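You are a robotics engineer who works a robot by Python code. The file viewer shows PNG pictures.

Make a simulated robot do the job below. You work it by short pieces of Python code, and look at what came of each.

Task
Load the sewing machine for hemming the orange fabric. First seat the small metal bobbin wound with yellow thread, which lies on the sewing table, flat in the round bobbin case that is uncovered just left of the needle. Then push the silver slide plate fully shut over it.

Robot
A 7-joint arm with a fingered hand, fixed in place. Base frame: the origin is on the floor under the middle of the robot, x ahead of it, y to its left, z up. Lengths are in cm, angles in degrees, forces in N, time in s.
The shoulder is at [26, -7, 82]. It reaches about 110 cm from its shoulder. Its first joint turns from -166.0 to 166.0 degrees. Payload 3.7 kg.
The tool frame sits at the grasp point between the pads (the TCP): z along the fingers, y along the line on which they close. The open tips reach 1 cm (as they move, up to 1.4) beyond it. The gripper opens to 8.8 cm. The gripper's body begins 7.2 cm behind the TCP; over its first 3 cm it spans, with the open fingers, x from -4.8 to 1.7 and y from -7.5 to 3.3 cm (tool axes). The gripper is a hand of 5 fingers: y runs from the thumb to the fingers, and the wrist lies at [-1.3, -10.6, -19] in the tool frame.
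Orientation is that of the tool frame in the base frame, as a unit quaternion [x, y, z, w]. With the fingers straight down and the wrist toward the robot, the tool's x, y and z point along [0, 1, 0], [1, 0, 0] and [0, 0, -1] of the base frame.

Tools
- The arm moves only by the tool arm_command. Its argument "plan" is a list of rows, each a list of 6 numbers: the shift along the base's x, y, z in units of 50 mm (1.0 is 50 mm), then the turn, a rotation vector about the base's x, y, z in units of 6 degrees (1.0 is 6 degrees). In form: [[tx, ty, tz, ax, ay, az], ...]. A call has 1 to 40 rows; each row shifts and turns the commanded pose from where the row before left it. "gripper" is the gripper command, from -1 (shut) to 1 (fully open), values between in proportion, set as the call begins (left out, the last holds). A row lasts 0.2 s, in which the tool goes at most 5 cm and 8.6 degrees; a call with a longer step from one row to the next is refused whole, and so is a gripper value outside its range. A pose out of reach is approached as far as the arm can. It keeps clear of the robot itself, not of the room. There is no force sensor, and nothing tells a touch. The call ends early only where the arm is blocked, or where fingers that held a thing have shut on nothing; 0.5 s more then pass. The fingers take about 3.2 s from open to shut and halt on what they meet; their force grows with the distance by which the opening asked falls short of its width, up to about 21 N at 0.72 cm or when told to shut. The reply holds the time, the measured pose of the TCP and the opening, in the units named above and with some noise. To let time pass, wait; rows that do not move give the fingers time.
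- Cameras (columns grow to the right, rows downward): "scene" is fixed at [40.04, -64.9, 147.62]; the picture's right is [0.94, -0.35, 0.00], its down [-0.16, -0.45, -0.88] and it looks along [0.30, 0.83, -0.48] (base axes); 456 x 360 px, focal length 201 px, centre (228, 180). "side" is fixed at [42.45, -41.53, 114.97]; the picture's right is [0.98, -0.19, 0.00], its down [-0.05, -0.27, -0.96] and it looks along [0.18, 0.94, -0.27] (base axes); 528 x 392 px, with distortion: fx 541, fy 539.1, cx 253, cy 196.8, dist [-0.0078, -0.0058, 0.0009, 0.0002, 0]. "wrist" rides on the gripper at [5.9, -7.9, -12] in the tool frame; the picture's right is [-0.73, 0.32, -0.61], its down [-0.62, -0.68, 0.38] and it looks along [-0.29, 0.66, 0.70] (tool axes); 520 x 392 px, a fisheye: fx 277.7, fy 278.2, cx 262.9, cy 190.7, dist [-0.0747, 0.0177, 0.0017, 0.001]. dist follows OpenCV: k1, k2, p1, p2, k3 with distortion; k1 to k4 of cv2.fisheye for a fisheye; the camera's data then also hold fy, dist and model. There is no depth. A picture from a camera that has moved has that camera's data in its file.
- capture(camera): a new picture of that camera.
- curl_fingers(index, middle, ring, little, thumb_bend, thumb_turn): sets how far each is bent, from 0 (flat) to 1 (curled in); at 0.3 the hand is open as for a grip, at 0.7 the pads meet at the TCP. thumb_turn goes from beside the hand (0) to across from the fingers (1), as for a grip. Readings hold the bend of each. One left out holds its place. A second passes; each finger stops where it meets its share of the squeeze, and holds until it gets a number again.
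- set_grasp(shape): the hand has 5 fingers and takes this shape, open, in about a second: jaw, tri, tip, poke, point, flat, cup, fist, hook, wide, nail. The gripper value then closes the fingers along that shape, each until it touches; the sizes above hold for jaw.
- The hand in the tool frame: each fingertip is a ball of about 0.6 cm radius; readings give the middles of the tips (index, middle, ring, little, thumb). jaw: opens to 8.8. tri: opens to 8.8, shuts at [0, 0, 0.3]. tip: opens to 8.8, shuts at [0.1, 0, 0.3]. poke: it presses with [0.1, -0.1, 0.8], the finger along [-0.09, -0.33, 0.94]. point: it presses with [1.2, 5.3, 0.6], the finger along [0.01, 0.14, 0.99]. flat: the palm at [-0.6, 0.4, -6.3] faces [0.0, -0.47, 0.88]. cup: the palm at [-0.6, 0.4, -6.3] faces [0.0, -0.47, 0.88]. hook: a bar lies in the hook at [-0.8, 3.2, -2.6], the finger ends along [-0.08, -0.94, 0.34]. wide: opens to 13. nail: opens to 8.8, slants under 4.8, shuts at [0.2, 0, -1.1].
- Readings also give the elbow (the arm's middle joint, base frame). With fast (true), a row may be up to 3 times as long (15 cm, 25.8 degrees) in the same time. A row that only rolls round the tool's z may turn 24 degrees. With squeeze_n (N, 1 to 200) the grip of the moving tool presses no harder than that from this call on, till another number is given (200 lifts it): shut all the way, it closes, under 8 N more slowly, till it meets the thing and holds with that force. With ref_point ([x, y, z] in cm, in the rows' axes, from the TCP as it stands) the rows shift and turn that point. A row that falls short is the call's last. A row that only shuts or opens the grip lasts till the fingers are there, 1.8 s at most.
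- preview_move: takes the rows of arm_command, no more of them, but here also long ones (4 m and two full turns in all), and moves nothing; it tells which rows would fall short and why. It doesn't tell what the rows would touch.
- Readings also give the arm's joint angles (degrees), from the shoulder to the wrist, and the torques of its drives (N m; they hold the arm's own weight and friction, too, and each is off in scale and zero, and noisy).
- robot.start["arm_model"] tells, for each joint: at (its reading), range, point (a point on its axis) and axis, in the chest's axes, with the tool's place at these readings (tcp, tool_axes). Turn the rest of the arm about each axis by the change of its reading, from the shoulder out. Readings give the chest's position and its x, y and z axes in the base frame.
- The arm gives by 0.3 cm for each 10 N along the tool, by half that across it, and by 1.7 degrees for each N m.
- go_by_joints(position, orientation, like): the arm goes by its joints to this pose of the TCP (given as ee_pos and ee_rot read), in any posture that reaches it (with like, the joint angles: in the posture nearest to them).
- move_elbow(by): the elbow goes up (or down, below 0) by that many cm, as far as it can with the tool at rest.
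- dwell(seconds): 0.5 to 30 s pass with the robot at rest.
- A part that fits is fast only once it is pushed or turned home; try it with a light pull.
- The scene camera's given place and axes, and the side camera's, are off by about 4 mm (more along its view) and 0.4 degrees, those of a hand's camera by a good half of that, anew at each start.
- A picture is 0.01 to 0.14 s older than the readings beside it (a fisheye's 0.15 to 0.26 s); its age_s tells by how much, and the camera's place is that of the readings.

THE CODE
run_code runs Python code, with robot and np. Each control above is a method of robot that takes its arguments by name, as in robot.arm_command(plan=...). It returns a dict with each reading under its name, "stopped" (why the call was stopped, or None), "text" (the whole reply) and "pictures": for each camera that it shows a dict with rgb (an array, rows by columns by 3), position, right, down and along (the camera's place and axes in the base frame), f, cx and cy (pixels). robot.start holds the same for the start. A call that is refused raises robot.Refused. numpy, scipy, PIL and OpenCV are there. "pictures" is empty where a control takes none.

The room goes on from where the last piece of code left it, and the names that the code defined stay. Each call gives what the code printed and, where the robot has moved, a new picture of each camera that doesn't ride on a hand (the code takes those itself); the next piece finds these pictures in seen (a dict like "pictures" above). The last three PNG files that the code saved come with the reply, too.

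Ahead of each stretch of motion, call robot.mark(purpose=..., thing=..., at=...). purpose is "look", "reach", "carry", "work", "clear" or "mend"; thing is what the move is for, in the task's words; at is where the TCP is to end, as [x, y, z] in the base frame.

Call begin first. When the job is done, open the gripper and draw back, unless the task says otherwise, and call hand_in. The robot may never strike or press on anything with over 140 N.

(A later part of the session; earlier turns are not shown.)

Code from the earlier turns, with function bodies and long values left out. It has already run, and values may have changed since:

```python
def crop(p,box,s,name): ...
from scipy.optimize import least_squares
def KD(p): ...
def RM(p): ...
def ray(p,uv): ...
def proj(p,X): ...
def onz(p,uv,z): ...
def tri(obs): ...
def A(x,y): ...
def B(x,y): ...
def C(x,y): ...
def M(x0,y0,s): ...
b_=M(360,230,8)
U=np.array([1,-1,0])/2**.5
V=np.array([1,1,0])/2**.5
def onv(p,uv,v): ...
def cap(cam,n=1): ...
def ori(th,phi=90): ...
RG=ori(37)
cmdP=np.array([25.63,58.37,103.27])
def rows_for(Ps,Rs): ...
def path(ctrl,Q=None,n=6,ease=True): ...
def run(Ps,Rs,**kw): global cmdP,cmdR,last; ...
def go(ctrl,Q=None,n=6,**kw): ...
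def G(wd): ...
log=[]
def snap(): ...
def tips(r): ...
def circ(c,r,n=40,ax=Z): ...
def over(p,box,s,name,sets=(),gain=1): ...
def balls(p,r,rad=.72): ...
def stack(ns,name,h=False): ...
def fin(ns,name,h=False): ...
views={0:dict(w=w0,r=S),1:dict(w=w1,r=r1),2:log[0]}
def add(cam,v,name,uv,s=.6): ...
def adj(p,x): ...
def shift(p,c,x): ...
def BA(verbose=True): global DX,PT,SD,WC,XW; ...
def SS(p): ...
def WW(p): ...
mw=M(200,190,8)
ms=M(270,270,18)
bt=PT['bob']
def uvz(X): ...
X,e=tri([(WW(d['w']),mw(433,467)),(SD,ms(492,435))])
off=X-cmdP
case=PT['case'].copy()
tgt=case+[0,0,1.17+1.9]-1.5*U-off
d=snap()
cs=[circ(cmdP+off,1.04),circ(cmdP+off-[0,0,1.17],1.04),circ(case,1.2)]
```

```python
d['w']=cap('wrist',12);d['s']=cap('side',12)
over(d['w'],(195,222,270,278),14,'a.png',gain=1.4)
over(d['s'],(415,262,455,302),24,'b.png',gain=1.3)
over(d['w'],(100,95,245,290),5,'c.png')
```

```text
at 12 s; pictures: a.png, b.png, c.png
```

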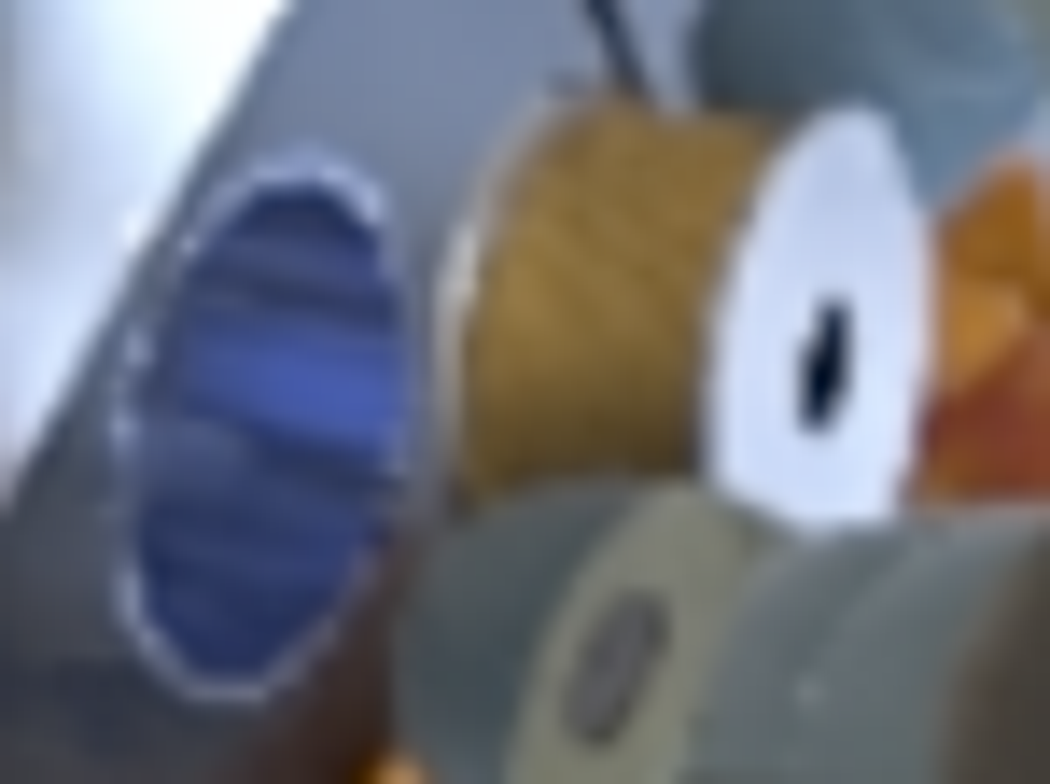

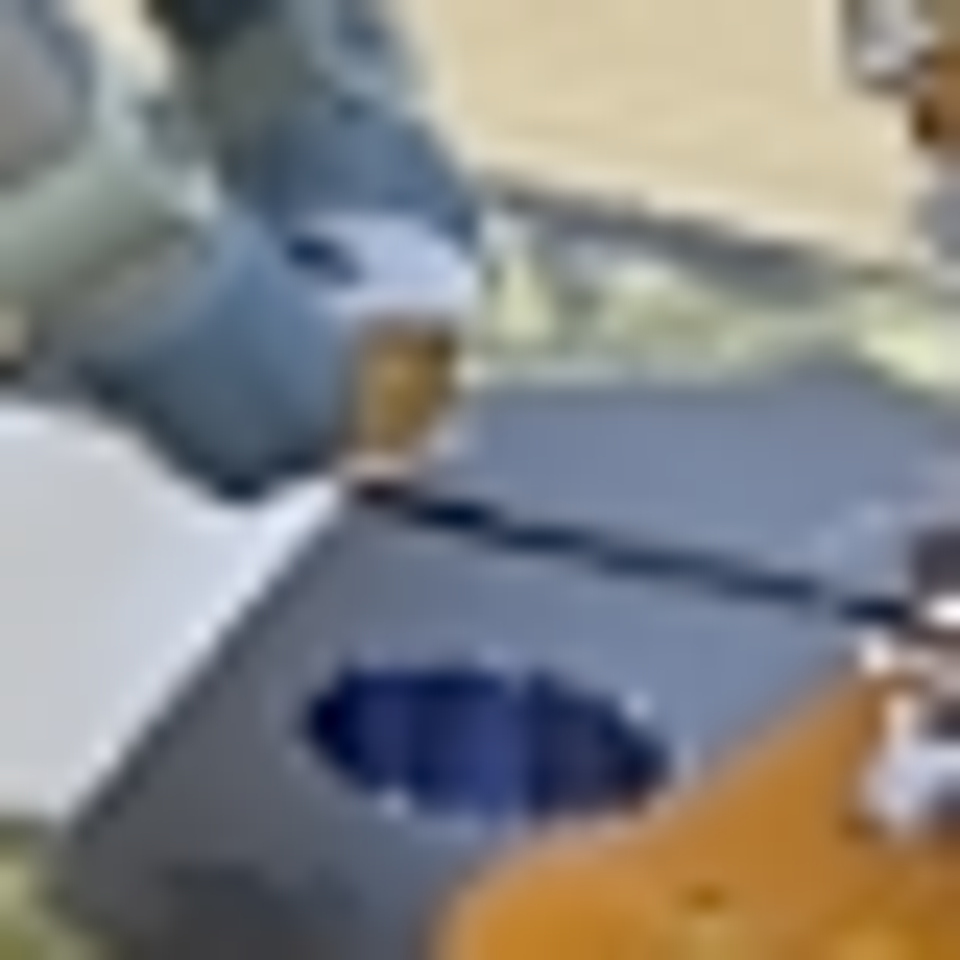

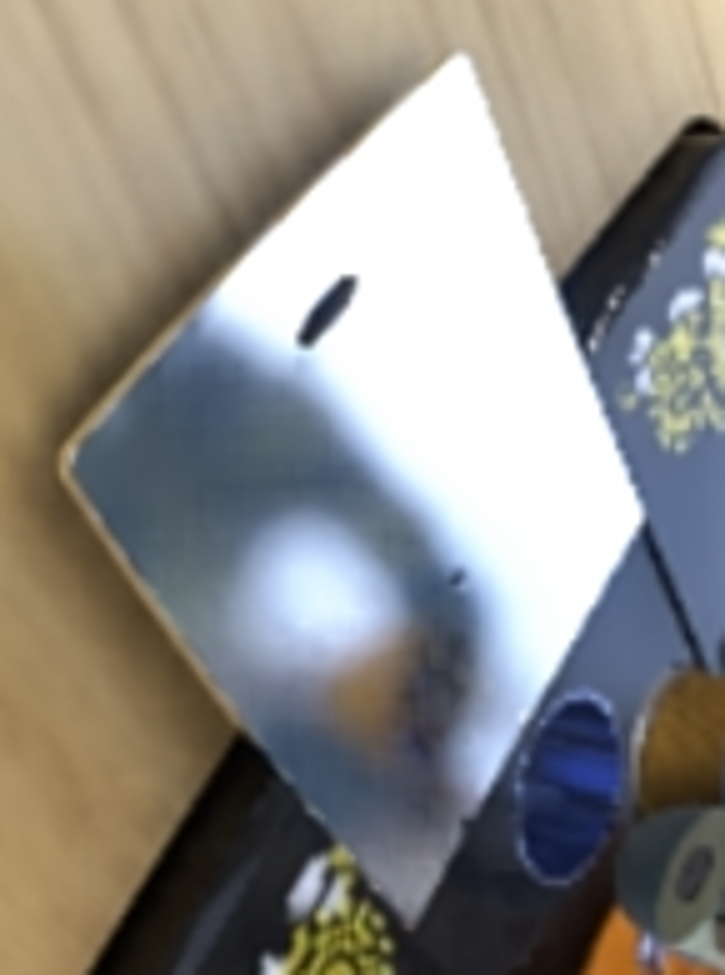

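```python
mw=M(195,222,14);ms=M(415,262,24);mc=M(100,95,5)
rim=[(305,160),(370,205),(408,300),(412,430),(370,570),(315,635),(240,695),(175,680),(125,600),(120,420),(138,340),(190,240),(240,182)]
def fitc(p,pts,z):
    X=np.array([onz(p,q,z) for q in pts])
    o=least_squares(lambda x:np.linalg.norm(X[:,:2]-x[:2],axis=1)-x[2],[*X.mean(0)[:2],1]);return np.array([*o.x[:2],z]),o.x[2],o.fun
c,rad,res=fitc(WW(d['w']),[mw(*q) for q in rim],76.65);print(c,rad,res)
add('w',4,'case',proj(WW(d['w']),c)[0],.3);add('s',4,'case',ms(487,744),.25)
add('w',4,'held',mw(826,367),.3);add('s',4,'held',ms(316,256),.35)
add('w',4,'pl0',mc(66,462),.8);add('s',0,'pl0',b_(137,444),.6)
add('w',4,'pl1',mc(464,48),.8);add('w',4,'pl2',mc(646,518),.6);add('w',4,'pl3',mc(412,932),.8)
add('w',4,'pl4',mc(328,311),.5);add('s',0,'pl4',b_(236,403),.4)
add('w',4,'pl5',mc(457,577),.5);add('s',0,'pl5',b_(403,445),.5)
BA(False)
for n in ['bob','case','held','pl0','pl1','pl2','pl3','pl4']:print(n,PT[n],uvz(PT[n]-PT['case']))
print(DX[4],'held rel meas',PT['held']-last['ee_pos'],'at pick',X-log[2]['r']['ee_pos'])
case=PT['case'];h=PT['held']
cs=[circ(h,1.04),circ(h-[0,0,1.15],1.04),circ(case,1.2)]
over(WC[4],(195,222,270,278),14,'a.png',cs,gain=1.4)
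over(SS(d['s']),(415,262,455,302),24,'b.png',cs,gain=1.3)
over(d['s'],(390,200,500,310),9,'c.png')
```

```text
[87.12 31.05 76.65] 1.2493777999810143 [-0.   -0.02  0.01  0.05  0.03 -0.08 -0.01  0.01  0.03  0.    0.01 -0.02
 -0.  ]
w 2 pl2 [0.38 5.1 ]
w 2 T0 [2.68 3.09]
w 3 T0 [-3.95  2.46]
w 3 T4 [-1.72 -3.55]
s 3 T4 [-0.21 -1.04]
side [-0.05 -0.12  0.23 -0.13  0.39 -0.23] wrist [ 0.1   0.05  0.37 -0.12  0.16 -0.02] cost 22.97689748411824
bob [64.94 33.72 77.13] [-17.6  -13.83   0.59]
case [87.16 31.05 76.54] [0. 0. 0.]
held [86.12 32.06 79.72] [-1.45 -0.03  3.17]
pl0 [78.8  34.85 76.81] [-8.6  -3.22  0.27]
pl1 [83.27 39.35 76.81] [-8.62  3.12  0.27]
pl2 [88.1  34.58 76.81] [-1.83  3.16  0.27]
pl3 [83.55 30.05 76.81] [-1.85 -3.27  0.27]
pl4 [81.73 36.38 76.82] [-7.61 -0.08  0.28]
[-0.04  0.03 -0.04 -0.01 -0.    0.01] held rel meas [ 0.01 -0.32  0.18] at pick [-0.05 -0.28  0.15]
at 12 s; pictures: a.png, b.png, c.png
```

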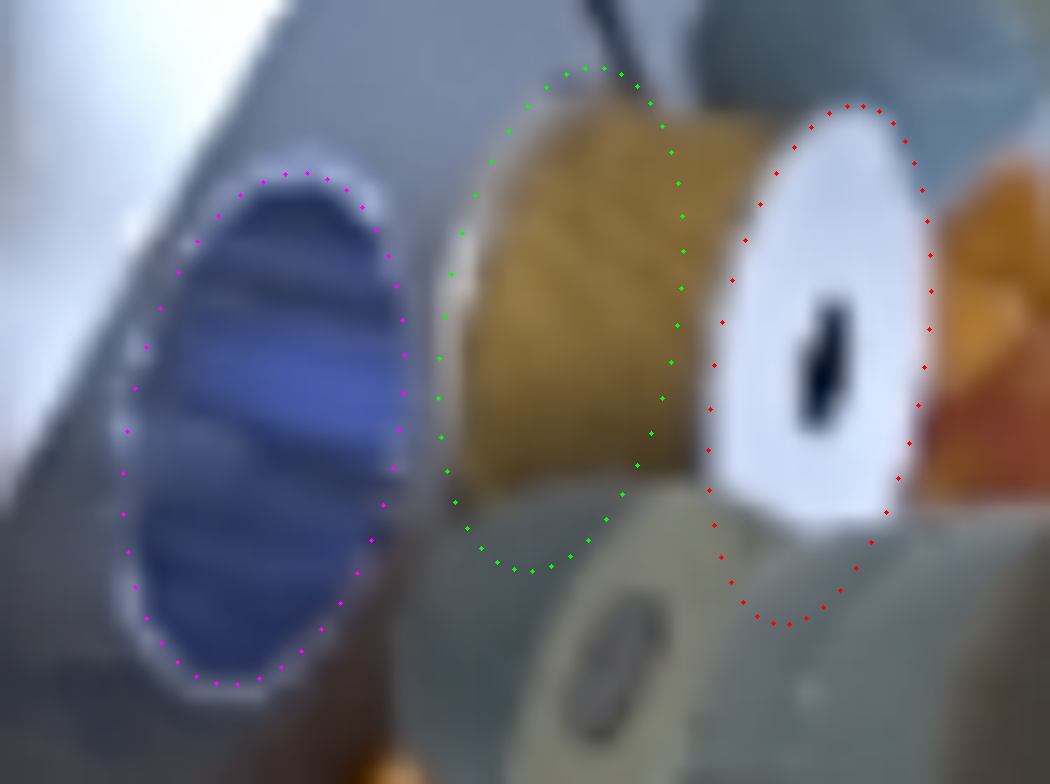

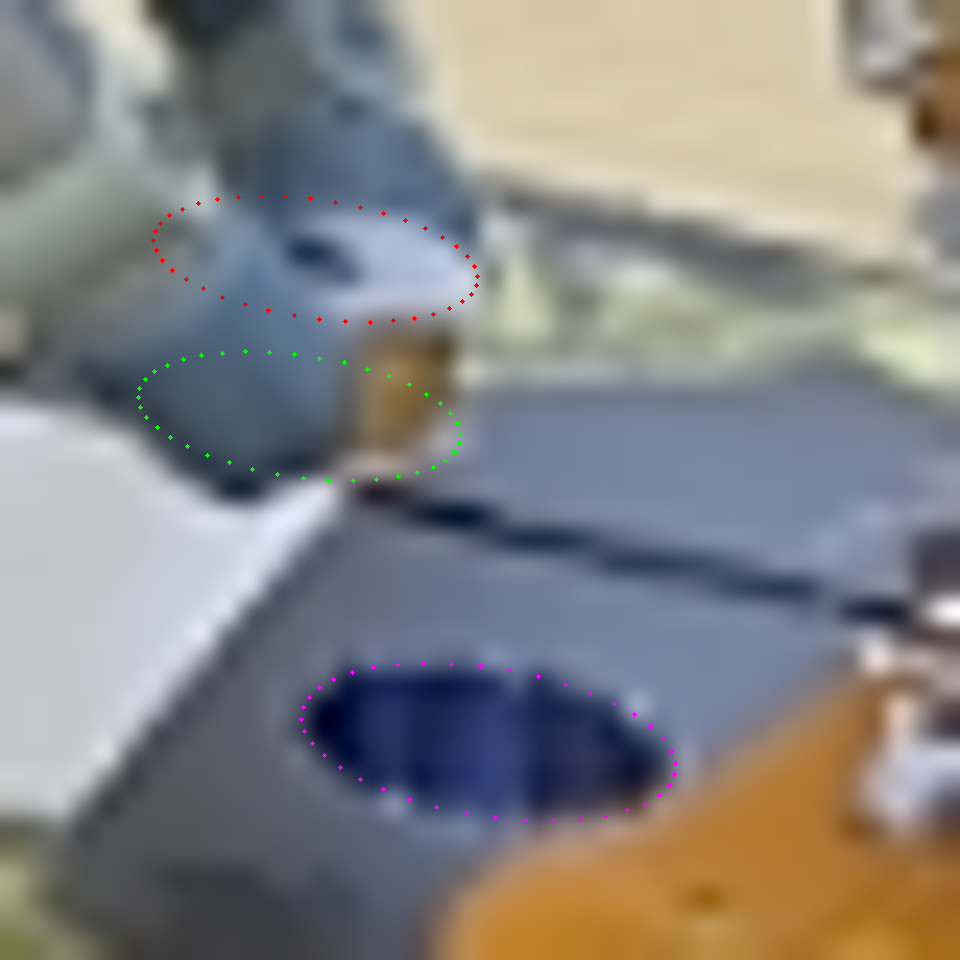

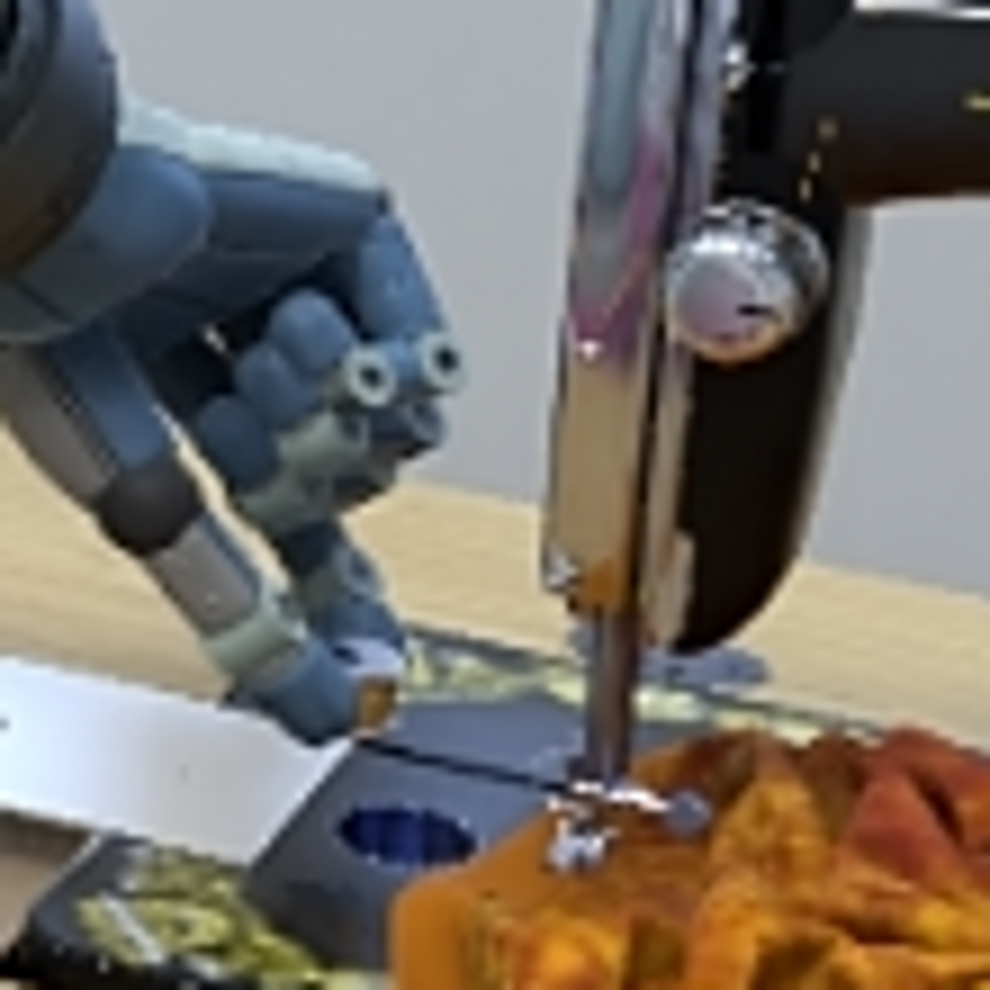

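```python
m=M(170,180,7);m9=M(390,200,9)
for z in (76.9,77.3,77.8):
    print(z,'side',[uvz(onz(SD,q,z)-case)[:2] for q in [m9(388,960),ms(455,880),ms(530,845),ms(690,790),ms(850,670)]])
    print(z,'wrist',[uvz(onz(WC[4],q,z)-case)[:2] for q in [C(375,745),C(400,690),m(285,900),m(300,830),m(330,750),m(375,675)]])
```

```text
76.9 side [array([ 1.25, -5.77]), array([ 0.59, -2.97]), array([ 0.85, -2.18]), array([ 1.5 , -0.76]), array([1.9 , 1.71])]
76.9 wrist [array([ 2.85, -7.83]), array([ 2.79, -5.65]), array([ 2.02, -3.1 ]), array([ 1.72, -2.47]), array([ 1.58, -1.64]), array([ 1.73, -0.69])]
77.3 side [array([ 1.44, -6.57]), array([ 0.79, -3.81]), array([ 1.05, -3.03]), array([ 1.69, -1.62]), array([2.09, 0.83])]
77.3 wrist [array([ 2.11, -7.81]), array([ 2.06, -5.74]), array([ 1.32, -3.31]), array([ 1.03, -2.7 ]), array([ 0.9 , -1.91]), array([ 1.04, -1.  ])]
77.8 side [array([ 1.68, -7.58]), array([ 1.03, -4.86]), array([ 1.29, -4.08]), array([ 1.93, -2.7 ]), array([ 2.32, -0.28])]
77.8 wrist [array([ 1.19, -7.8 ]), array([ 1.14, -5.84]), array([ 0.44, -3.56]), array([ 0.17, -2.99]), array([ 0.05, -2.25]), array([ 0.18, -1.39])]
at 12 s; pictures: none, as the robot has not moved
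```

```python
hc=RM(WC[4])@(h-WC[4]['position'])  # bobbin top in wrist camera frame
tgt=cmdP+(case+[0,0,1.15+.35]-h);print(tgt)
robot.mark(purpose='carry',thing='small metal bobbin wound with yellow thread',at=(tgt-[0,0,.4]).tolist())
go([tgt+[0,0,1.4],tgt],n=5)
d=snap();views[5]=d
ww=WW(d['w']);h5=ww['position']+RM(ww).T@hc;print(uvz(h5-case))
cs=[circ(h5,1.04),circ(h5-[0,0,1.15],1.04),circ(case,1.2),np.array([PT['pl%d'%i] for i in range(6)])]
over(ww,(205,215,280,280),14,'a.png',cs,gain=1.4)
over(SS(d['s']),(415,265,455,305),24,'b.png',cs,gain=1.3)
over(ww,(110,95,270,300),5,'c.png',cs[3:])
```

```text
[87.09 31.36 77.66]
time: 13.1
ee_pos: [87.08, 31.15, 77.83]
ee_rot: [0.362, 0.877, -0.124, 0.291]
width: 1.16
shape: tip
bend: [0.62, 0.97, 0.98, 1.0, 0.62, 1.0]
fingertips: [[0.05, 1.16, 0.45], [-0.65, -0.29, -4.42], [-2.12, -0.58, -5.09], [-3.12, -0.62, -5.61], [0.03, -1.61, 0.35]]
joint angles: [-52.9, 31.8, -17.7, 103.7, -82.3, 17.1, 58.5]
joint torques: [-0.21, -19.26, -1.39, -6.91, -0.32, 0.06, -0.08]
elbow: [43.91, 14.32, 119.39]
joints allow a turn about the tool's z of: [200.0, 0.0]
chest position: [26.04, 0.05, 81.92]
chest axes: [[1.0, 0.0, -0.0011], [0.0, 1.0, -0.0005], [0.0011, 0.0005, 1.0]]
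stopped None cmd [87.09 31.36 77.66] err [-0.01 -0.21  0.17] [-0.19  0.36  0.01]
[-0.02 -0.08  1.47]
at 13 s; pictures: scene, side, a.png, b.png, c.png
```

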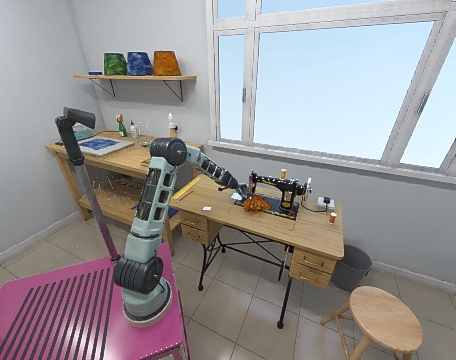

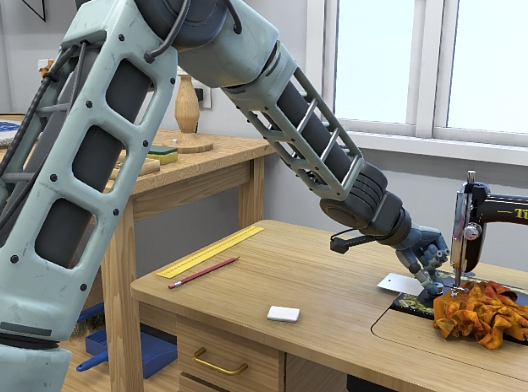

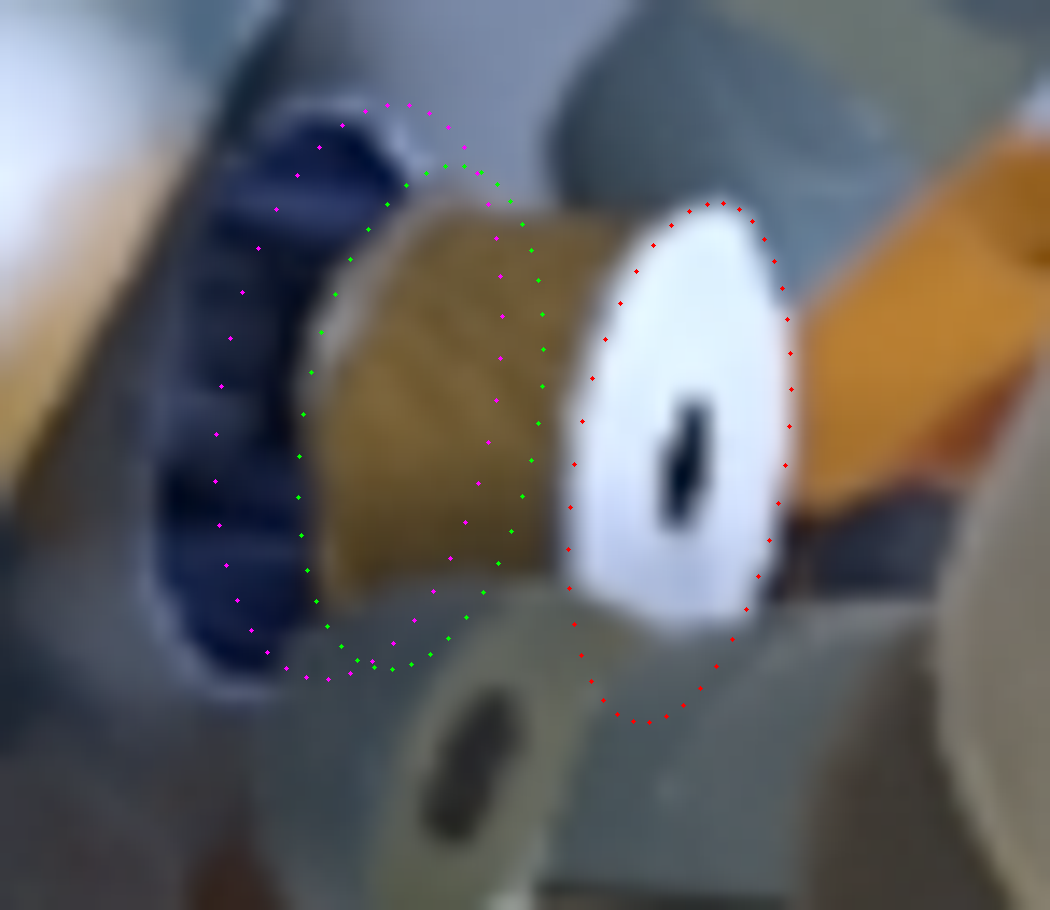

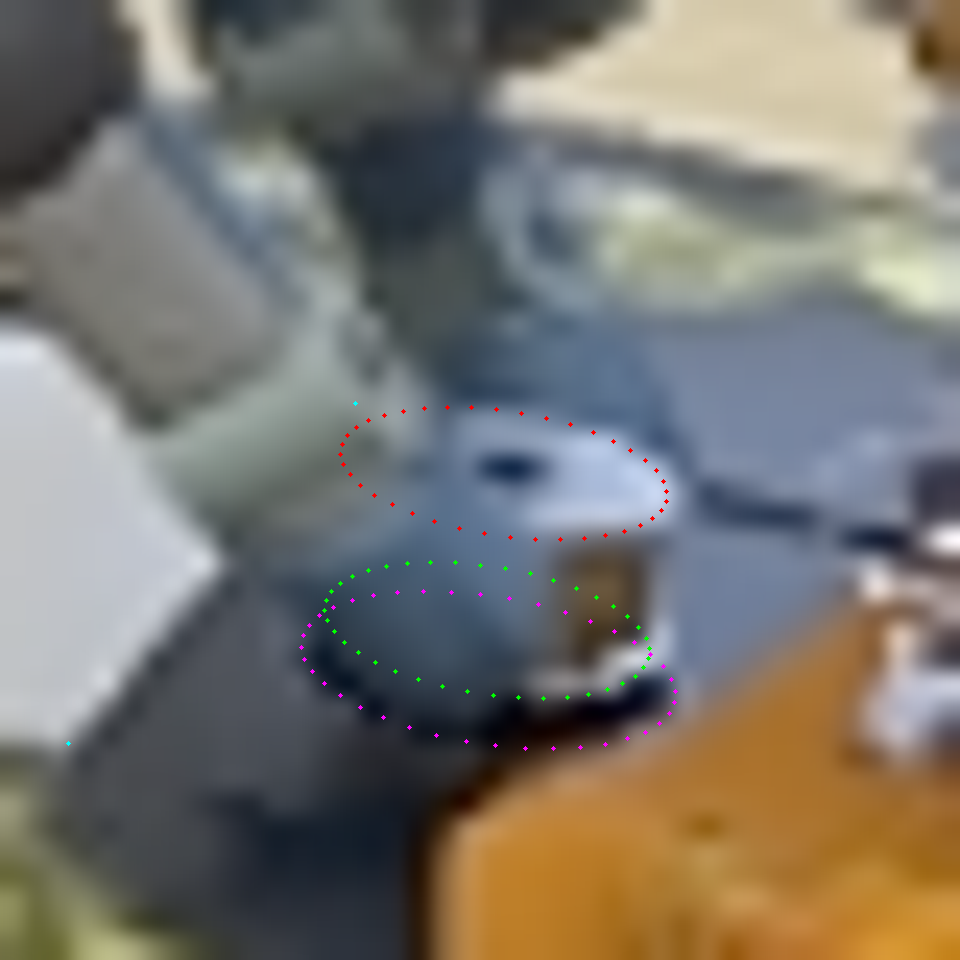

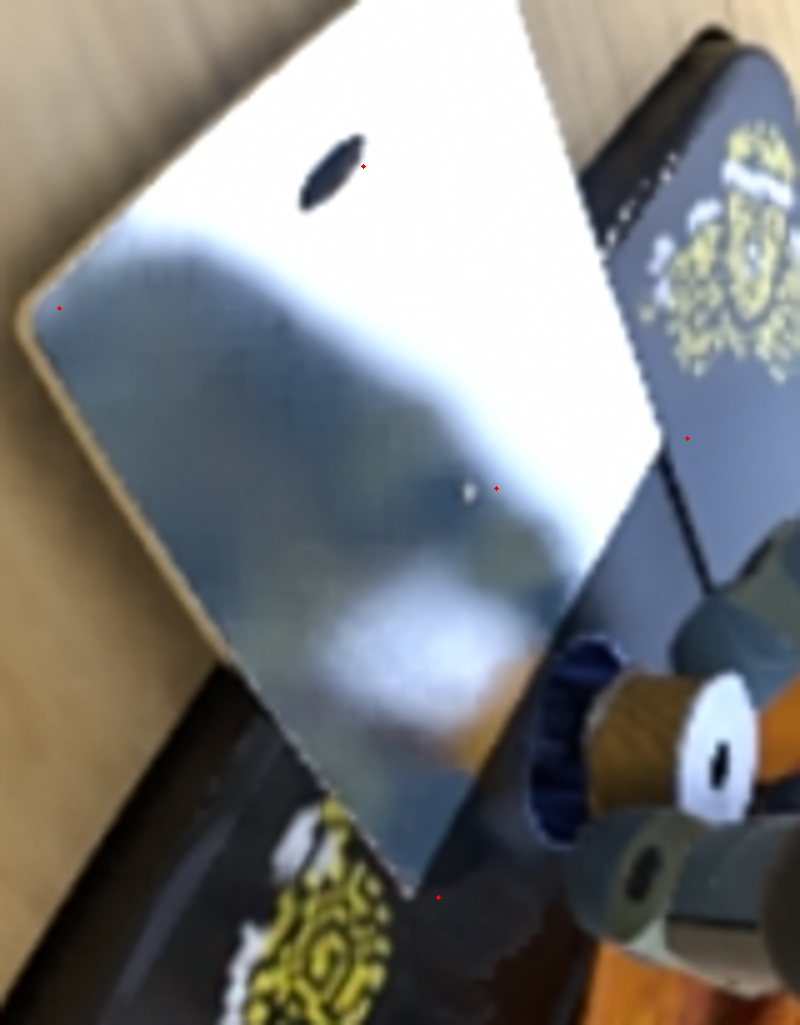

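```python
print(d['w']['age_s'],d['w']['position'])
last=robot.dwell(seconds=.5);print(last['text'])
d=snap();views[5]=d;print(d['w']['age_s'],d['w']['position'])
ww=WW(d['w']);h5=ww['position']+RM(ww).T@hc;print(uvz(h5-case))
cs=[circ(h5,1.04),circ(h5-[0,0,1.15],1.04),circ(case,1.2),np.array([PT['pl%d'%i] for i in range(6)])]
over(ww,(205,215,280,280),14,'a.png',cs,gain=1.4)
over(SS(d['s']),(415,265,455,305),24,'b.png',cs,gain=1.3)
over(ww,(110,95,270,300),5,'c.png',cs[3:])
```

```text
0.211 [73.   34.15 84.01]
time: 13.6
ee_pos: [87.09, 31.15, 77.85]
ee_rot: [0.362, 0.877, -0.124, 0.291]
width: 1.16
shape: tip
bend: [0.62, 0.97, 0.98, 1.0, 0.62, 1.0]
fingertips: [[0.05, 1.16, 0.45], [-0.65, -0.29, -4.42], [-2.12, -0.58, -5.09], [-3.12, -0.62, -5.61], [0.03, -1.61, 0.35]]
joint angles: [-52.8, 31.8, -17.7, 103.7, -82.3, 17.1, 58.5]
joint torques: [-0.43, -19.44, -1.28, -7.2, -0.25, 0.16, -0.19]
elbow: [43.91, 14.32, 119.39]
chest position: [26.04, 0.05, 81.92]
chest axes: [[1.0, 0.0, -0.0011], [0.0, 1.0, -0.0005], [0.0011, 0.0005, 1.0]]
0.22 [73.   34.15 84.03]
[-0.02 -0.08  1.49]
at 14 s; pictures: scene, side, a.png, b.png, c.png
```

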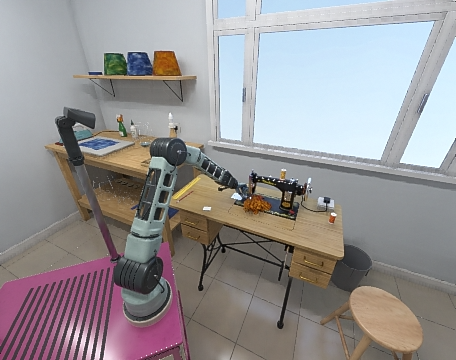

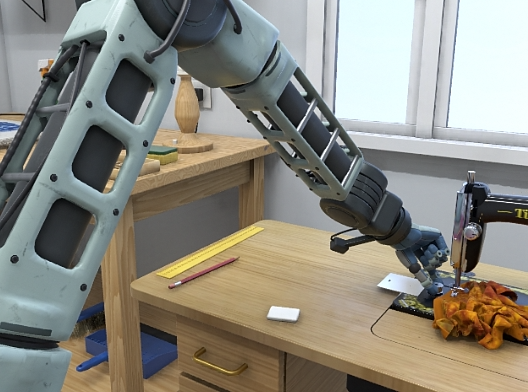

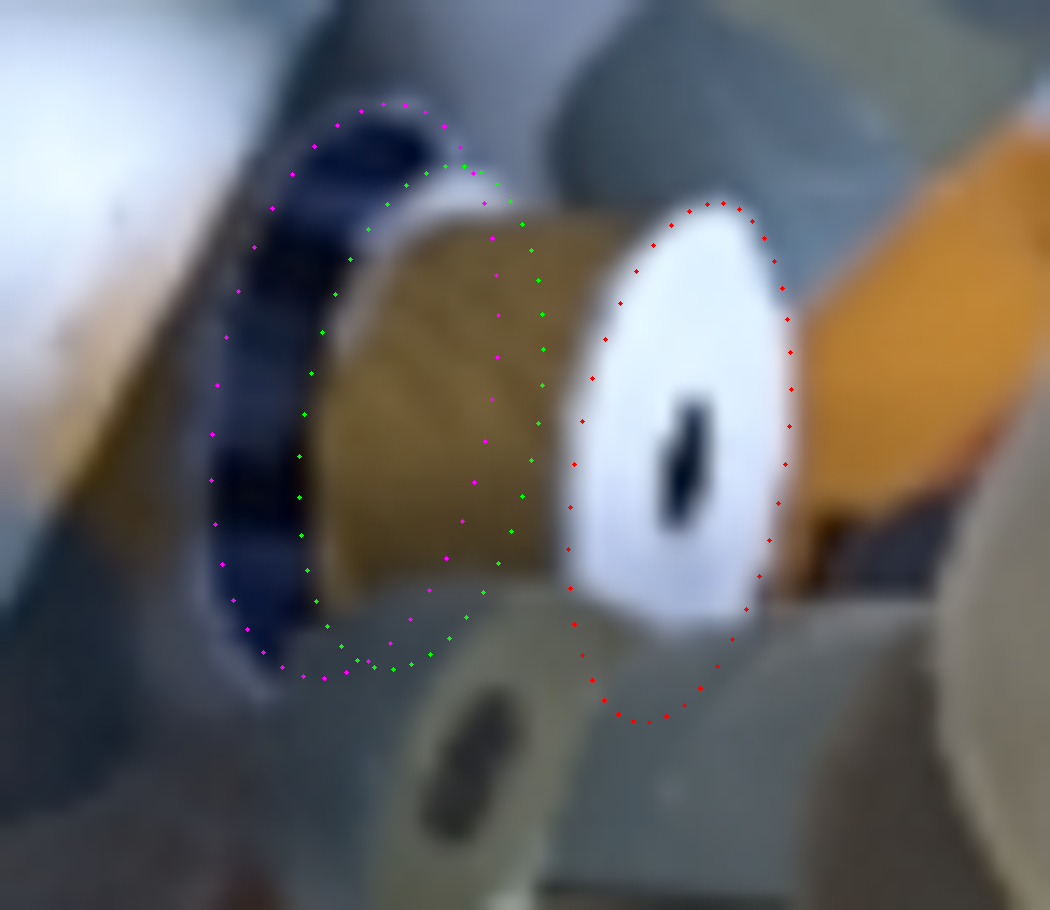

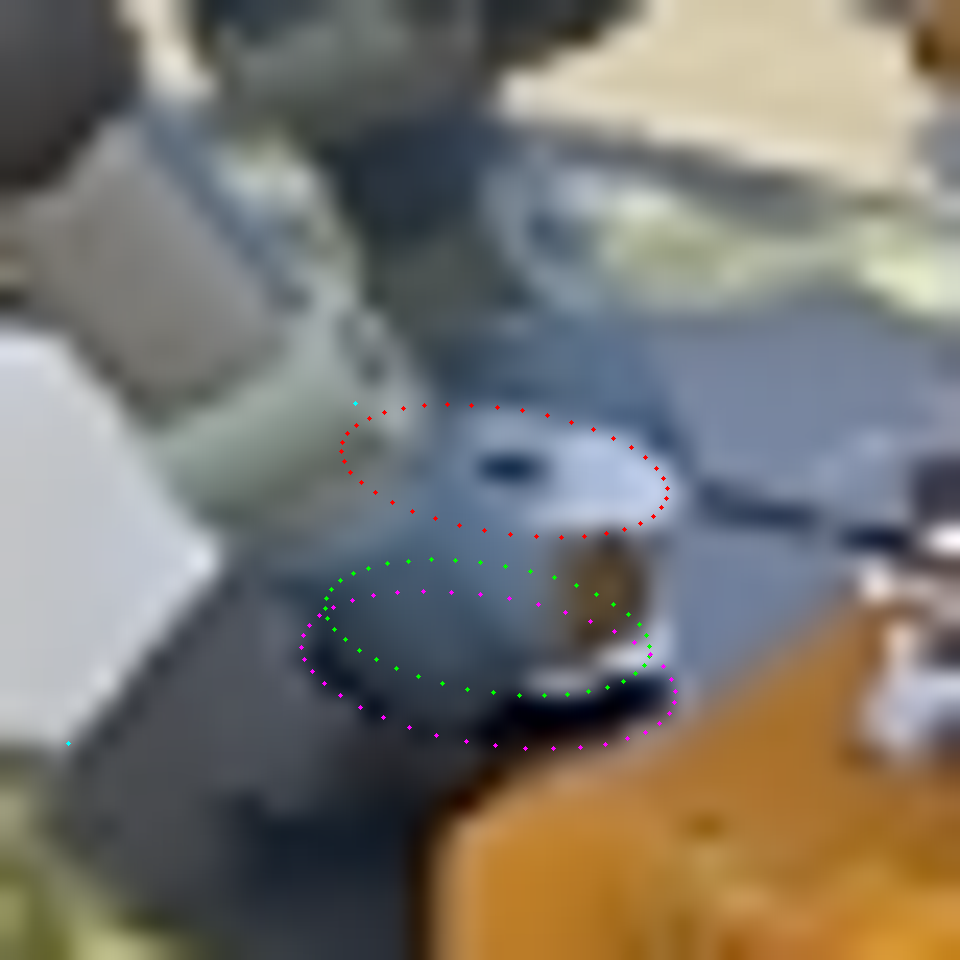

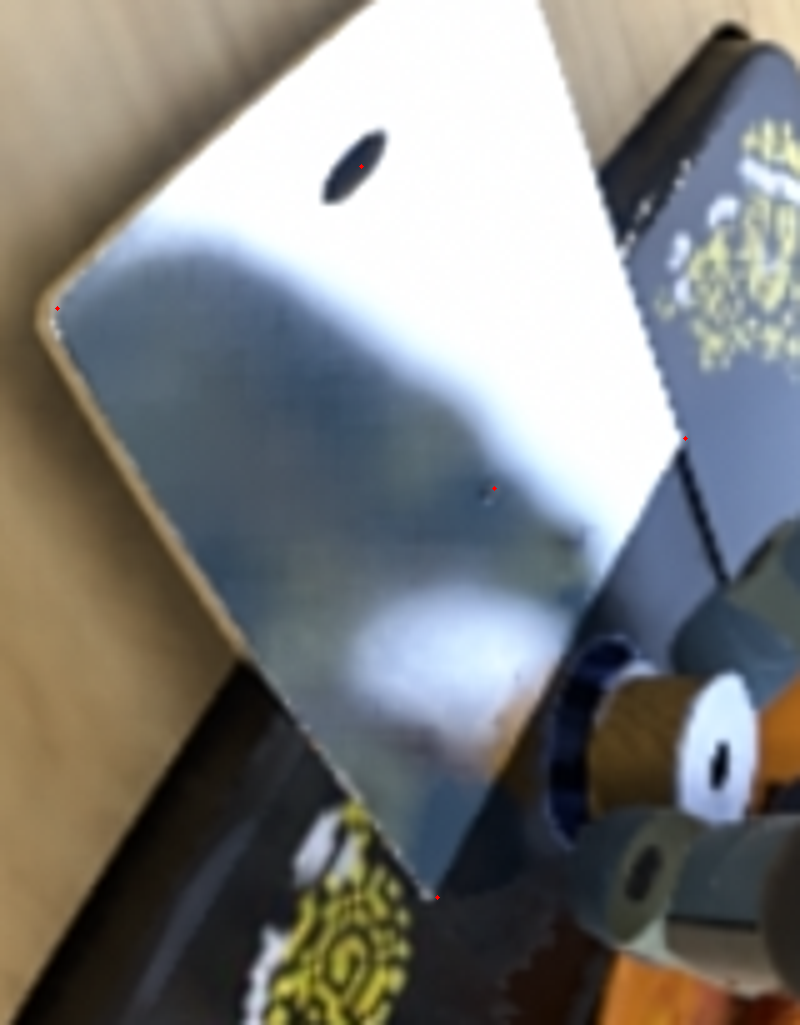

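```python
tgt=cmdP+[0,0,-.45]+.02*V
robot.mark(purpose='carry',thing='small metal bobbin wound with yellow thread',at=tgt.tolist())
p0=cmdP.copy()
run([(p0+tgt)/2,tgt,tgt],[RG]*3)
d=snap()
ww=WW(d['w']);h5=ww['position']+RM(ww).T@hc;print(uvz(h5-case))
cs=[circ(h5,1.04),circ(h5-[0,0,1.15],1.04),circ(case,1.2)]
over(ww,(205,215,280,280),14,'a.png',cs,gain=1.4)
over(SS(d['s']),(415,265,455,305),24,'b.png',cs,gain=1.3)
```

```text
time: 14.7
ee_pos: [87.15, 31.42, 77.6]
ee_rot: [0.362, 0.877, -0.123, 0.292]
width: 1.28
shape: tip
bend: [0.63, 0.97, 0.99, 1.0, 0.62, 1.0]
fingertips: [[0.05, 1.16, 0.45], [-0.69, -0.28, -4.44], [-2.12, -0.58, -5.09], [-3.12, -0.62, -5.61], [0.03, -1.61, 0.35]]
joint angles: [-53.2, 32.2, -18.2, 103.7, -83.5, 16.9, 60.1]
joint torques: [0.1, -17.61, -1.13, -5.74, -0.05, -0.14, -0.13]
elbow: [43.7, 14.63, 119.48]
joints allow a turn about the tool's z of: [200.0, 0.0]
chest position: [26.04, 0.05, 81.92]
chest axes: [[1.0, 0.0, -0.001], [0.0, 1.0, -0.0005], [0.001, 0.0005, 1.0]]
stopped None cmd [87.1  31.38 77.21] err [0.05 0.04 0.39] [-0.13  0.22  0.06]
[0.11 0.04 1.2 ]
at 15 s; pictures: scene, side, a.png, b.png
```

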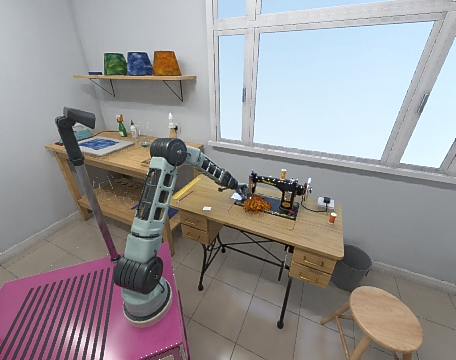

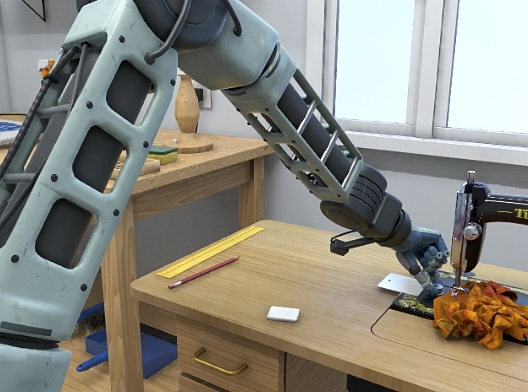

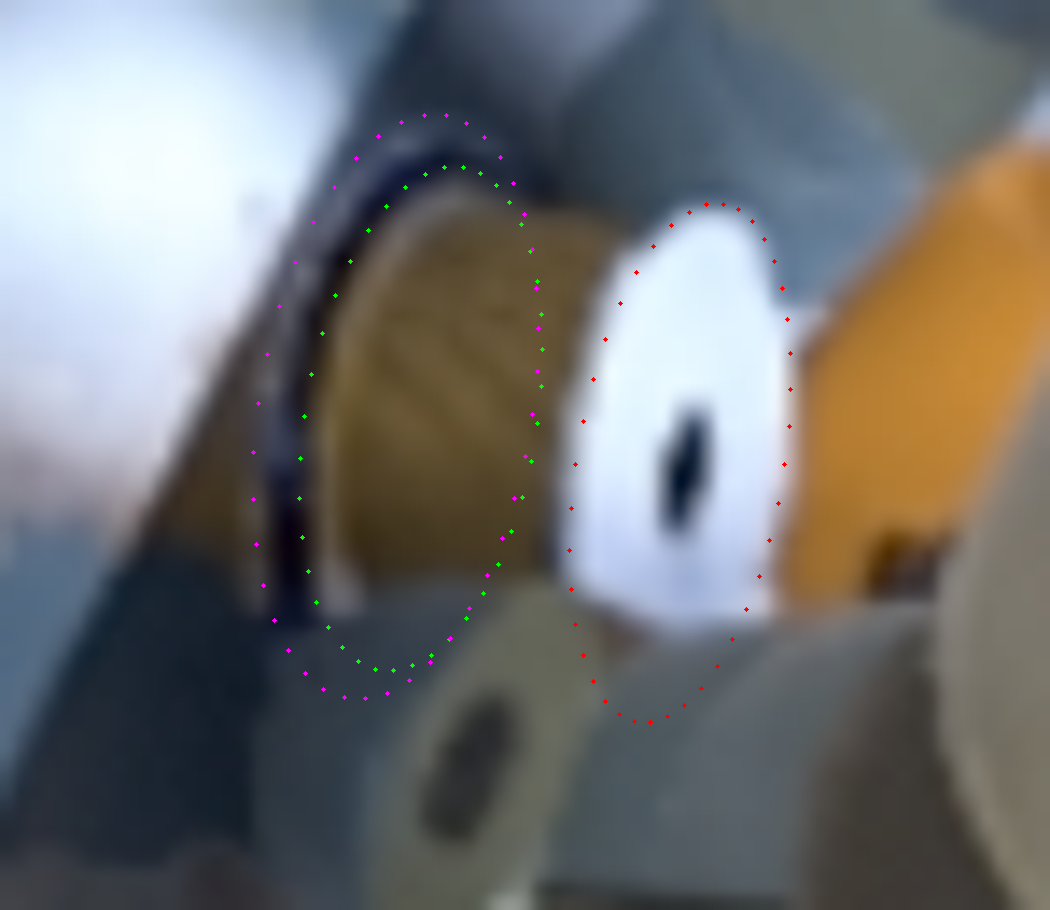

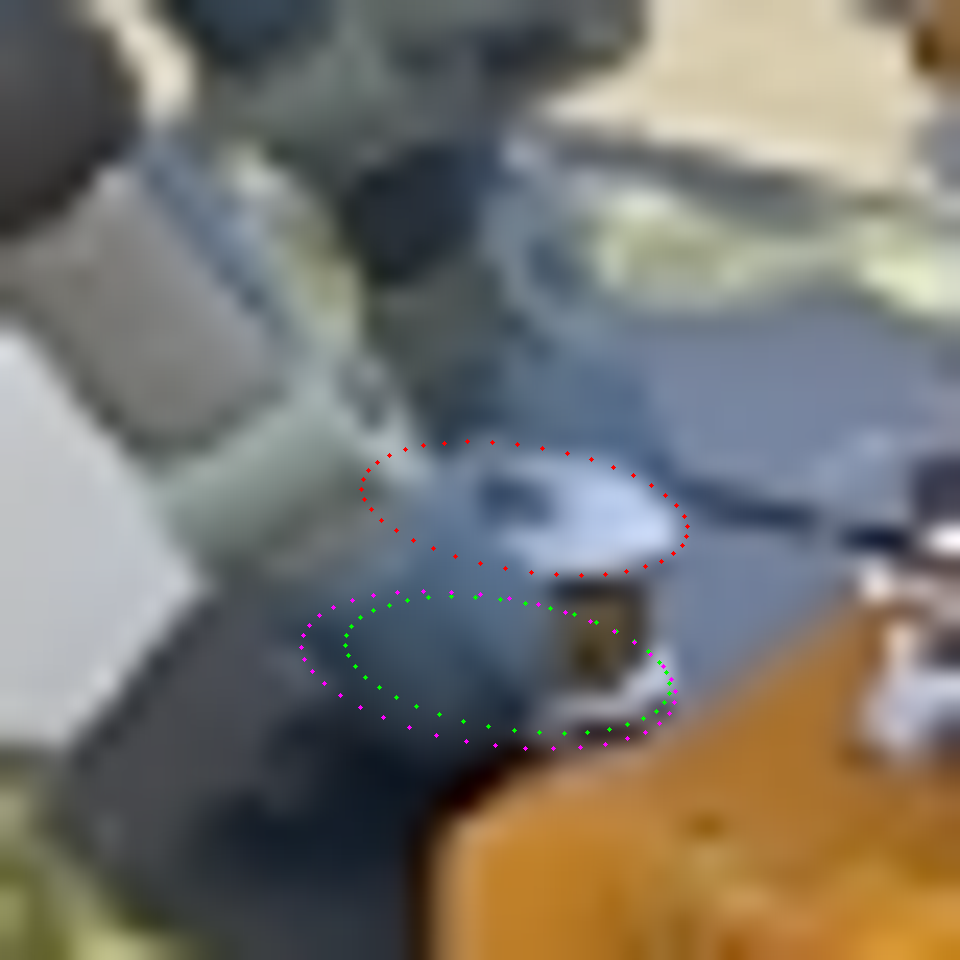

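```python
tgt=cmdP+[0,0,.08]-.08*U-.04*V
robot.mark(purpose='carry',thing='small metal bobbin wound with yellow thread',at=tgt.tolist())
run([tgt,tgt],[RG]*2)
d=snap()
ww=WW(d['w']);h5=ww['position']+RM(ww).T@hc;print(uvz(h5-case))
cs=[circ(h5,1.04),circ(h5-[0,0,1.15],1.04),circ(case,1.2)]
over(ww,(205,215,280,280),14,'a.png',[],gain=1.6)
over(SS(d['s']),(415,265,455,305),24,'b.png',[circ(case+[0,0,1.2],1.04),circ(case+[0,0,1.2],.3,12),circ(case,1.2)],gain=1.3)
```

```text
time: 15.2
ee_pos: [87.12, 31.31, 77.68]
ee_rot: [0.363, 0.876, -0.123, 0.292]
width: 1.18
shape: tip
bend: [0.63, 0.99, 1.0, 1.0, 0.63, 1.0]
fingertips: [[0.05, 1.16, 0.45], [-0.64, -0.19, -4.71], [-2.08, -0.33, -5.37], [-3.18, -0.47, -5.79], [0.03, -1.61, 0.35]]
joint angles: [-53.3, 32.1, -18.2, 103.8, -83.6, 16.9, 60.3]
joint torques: [-0.86, -17.62, 0.34, -5.43, -0.03, -0.16, -0.1]
elbow: [43.7, 14.63, 119.48]
joints allow a turn about the tool's z of: [200.0, 0.0]
chest position: [26.04, 0.05, 81.92]
chest axes: [[1.0, 0.0, -0.001], [0.0, 1.0, -0.0005], [0.001, 0.0005, 1.0]]
stopped None cmd [87.02 31.4  77.29] err [ 0.1  -0.09  0.39] [-0.11  0.18 -0.08]
[-0.04 -0.    1.2 ]
at 15 s; pictures: scene, side, a.png, b.png
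```

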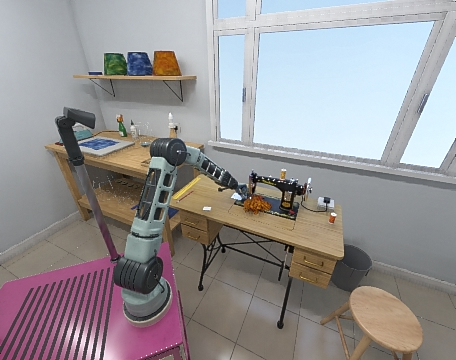

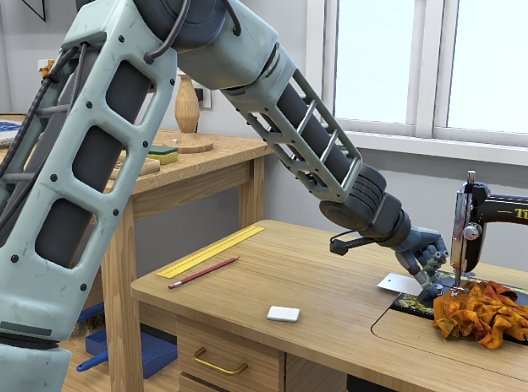

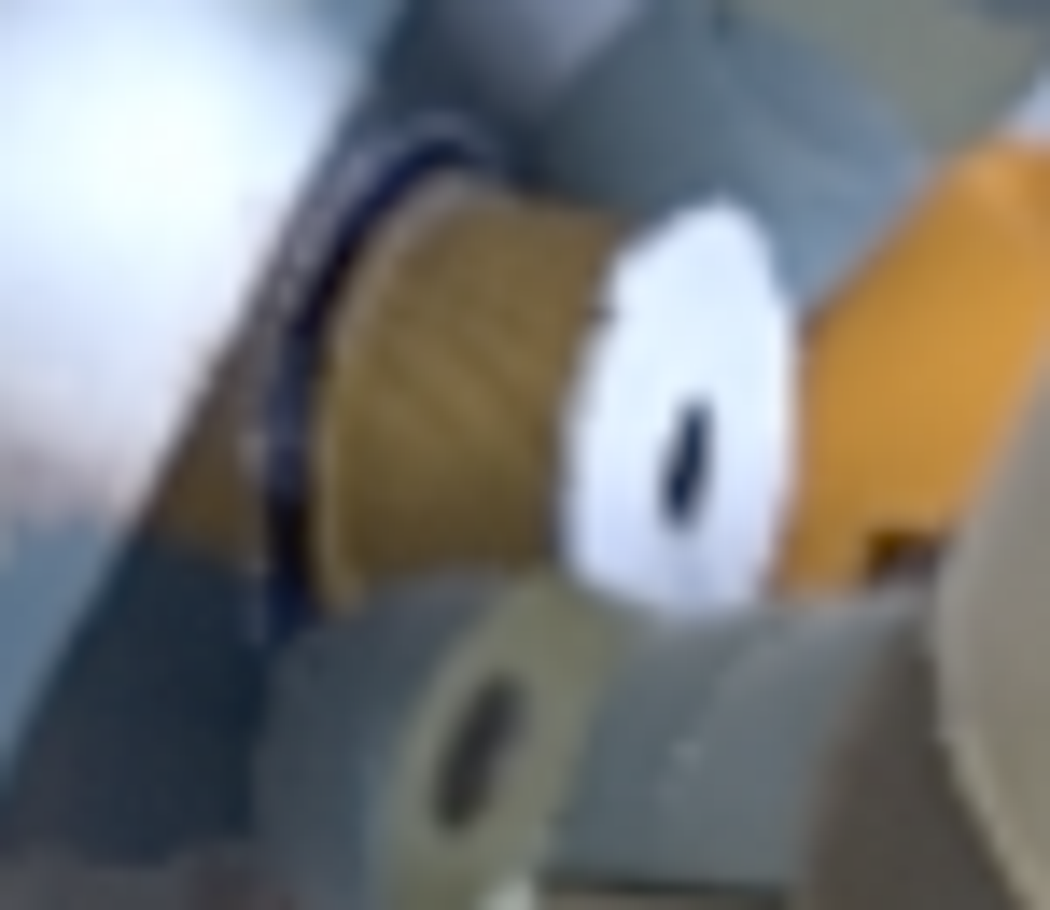

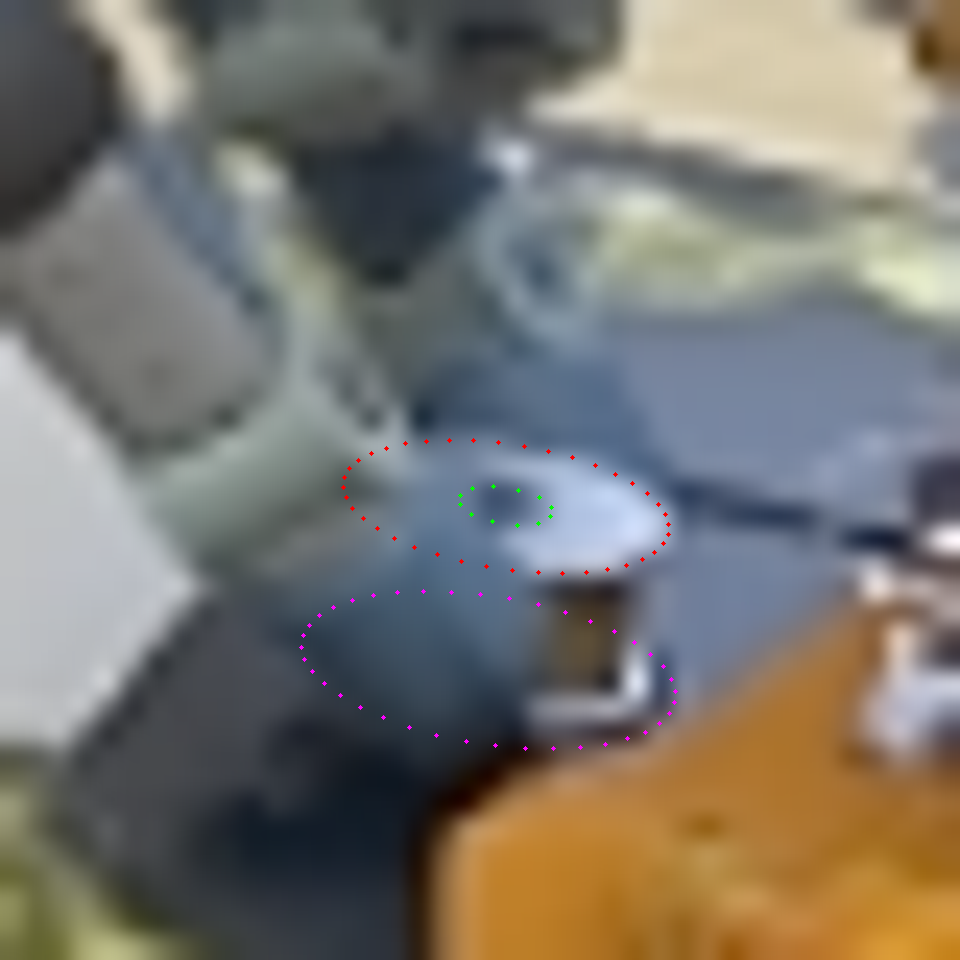

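```python
robot.mark(purpose='clear',thing='small metal bobbin wound with yellow thread',at=cmdP.tolist())
run([cmdP,cmdP],[RG]*2,gripper=G(2.9))
d=snap()
over(d['w'],(195,200,290,295),10,'a.png',[],gain=1.4)
over(d['s'],(410,260,460,310),18,'b.png',[],gain=1.3)
```

```text
time: 16.9
ee_pos: [87.07, 31.32, 77.56]
ee_rot: [0.362, 0.876, -0.122, 0.293]
width: 3.09
shape: tip
bend: [0.58, 0.95, 0.97, 0.98, 0.58, 1.0]
fingertips: [[-0.01, 1.95, 0.25], [-0.74, -0.29, -4.28], [-2.1, -0.64, -4.84], [-2.98, -0.64, -5.43], [0.05, -1.89, 0.23]]
joint angles: [-53.3, 32.1, -18.1, 103.9, -83.4, 16.9, 60.0]
joint torques: [0.17, -18.6, -0.46, -6.42, -0.25, 0.02, -0.03]
elbow: [43.7, 14.63, 119.48]
joints allow a turn about the tool's z of: [200.0, 0.0]
chest position: [26.04, 0.05, 81.92]
chest axes: [[1.0, 0.0, -0.0011], [0.0, 1.0, -0.0005], [0.0011, 0.0005, 1.0]]
stopped None cmd [87.02 31.4  77.29] err [ 0.05 -0.08  0.27] [-0.08  0.05  0.06]
at 17 s; pictures: scene, side, a.png, b.png
```

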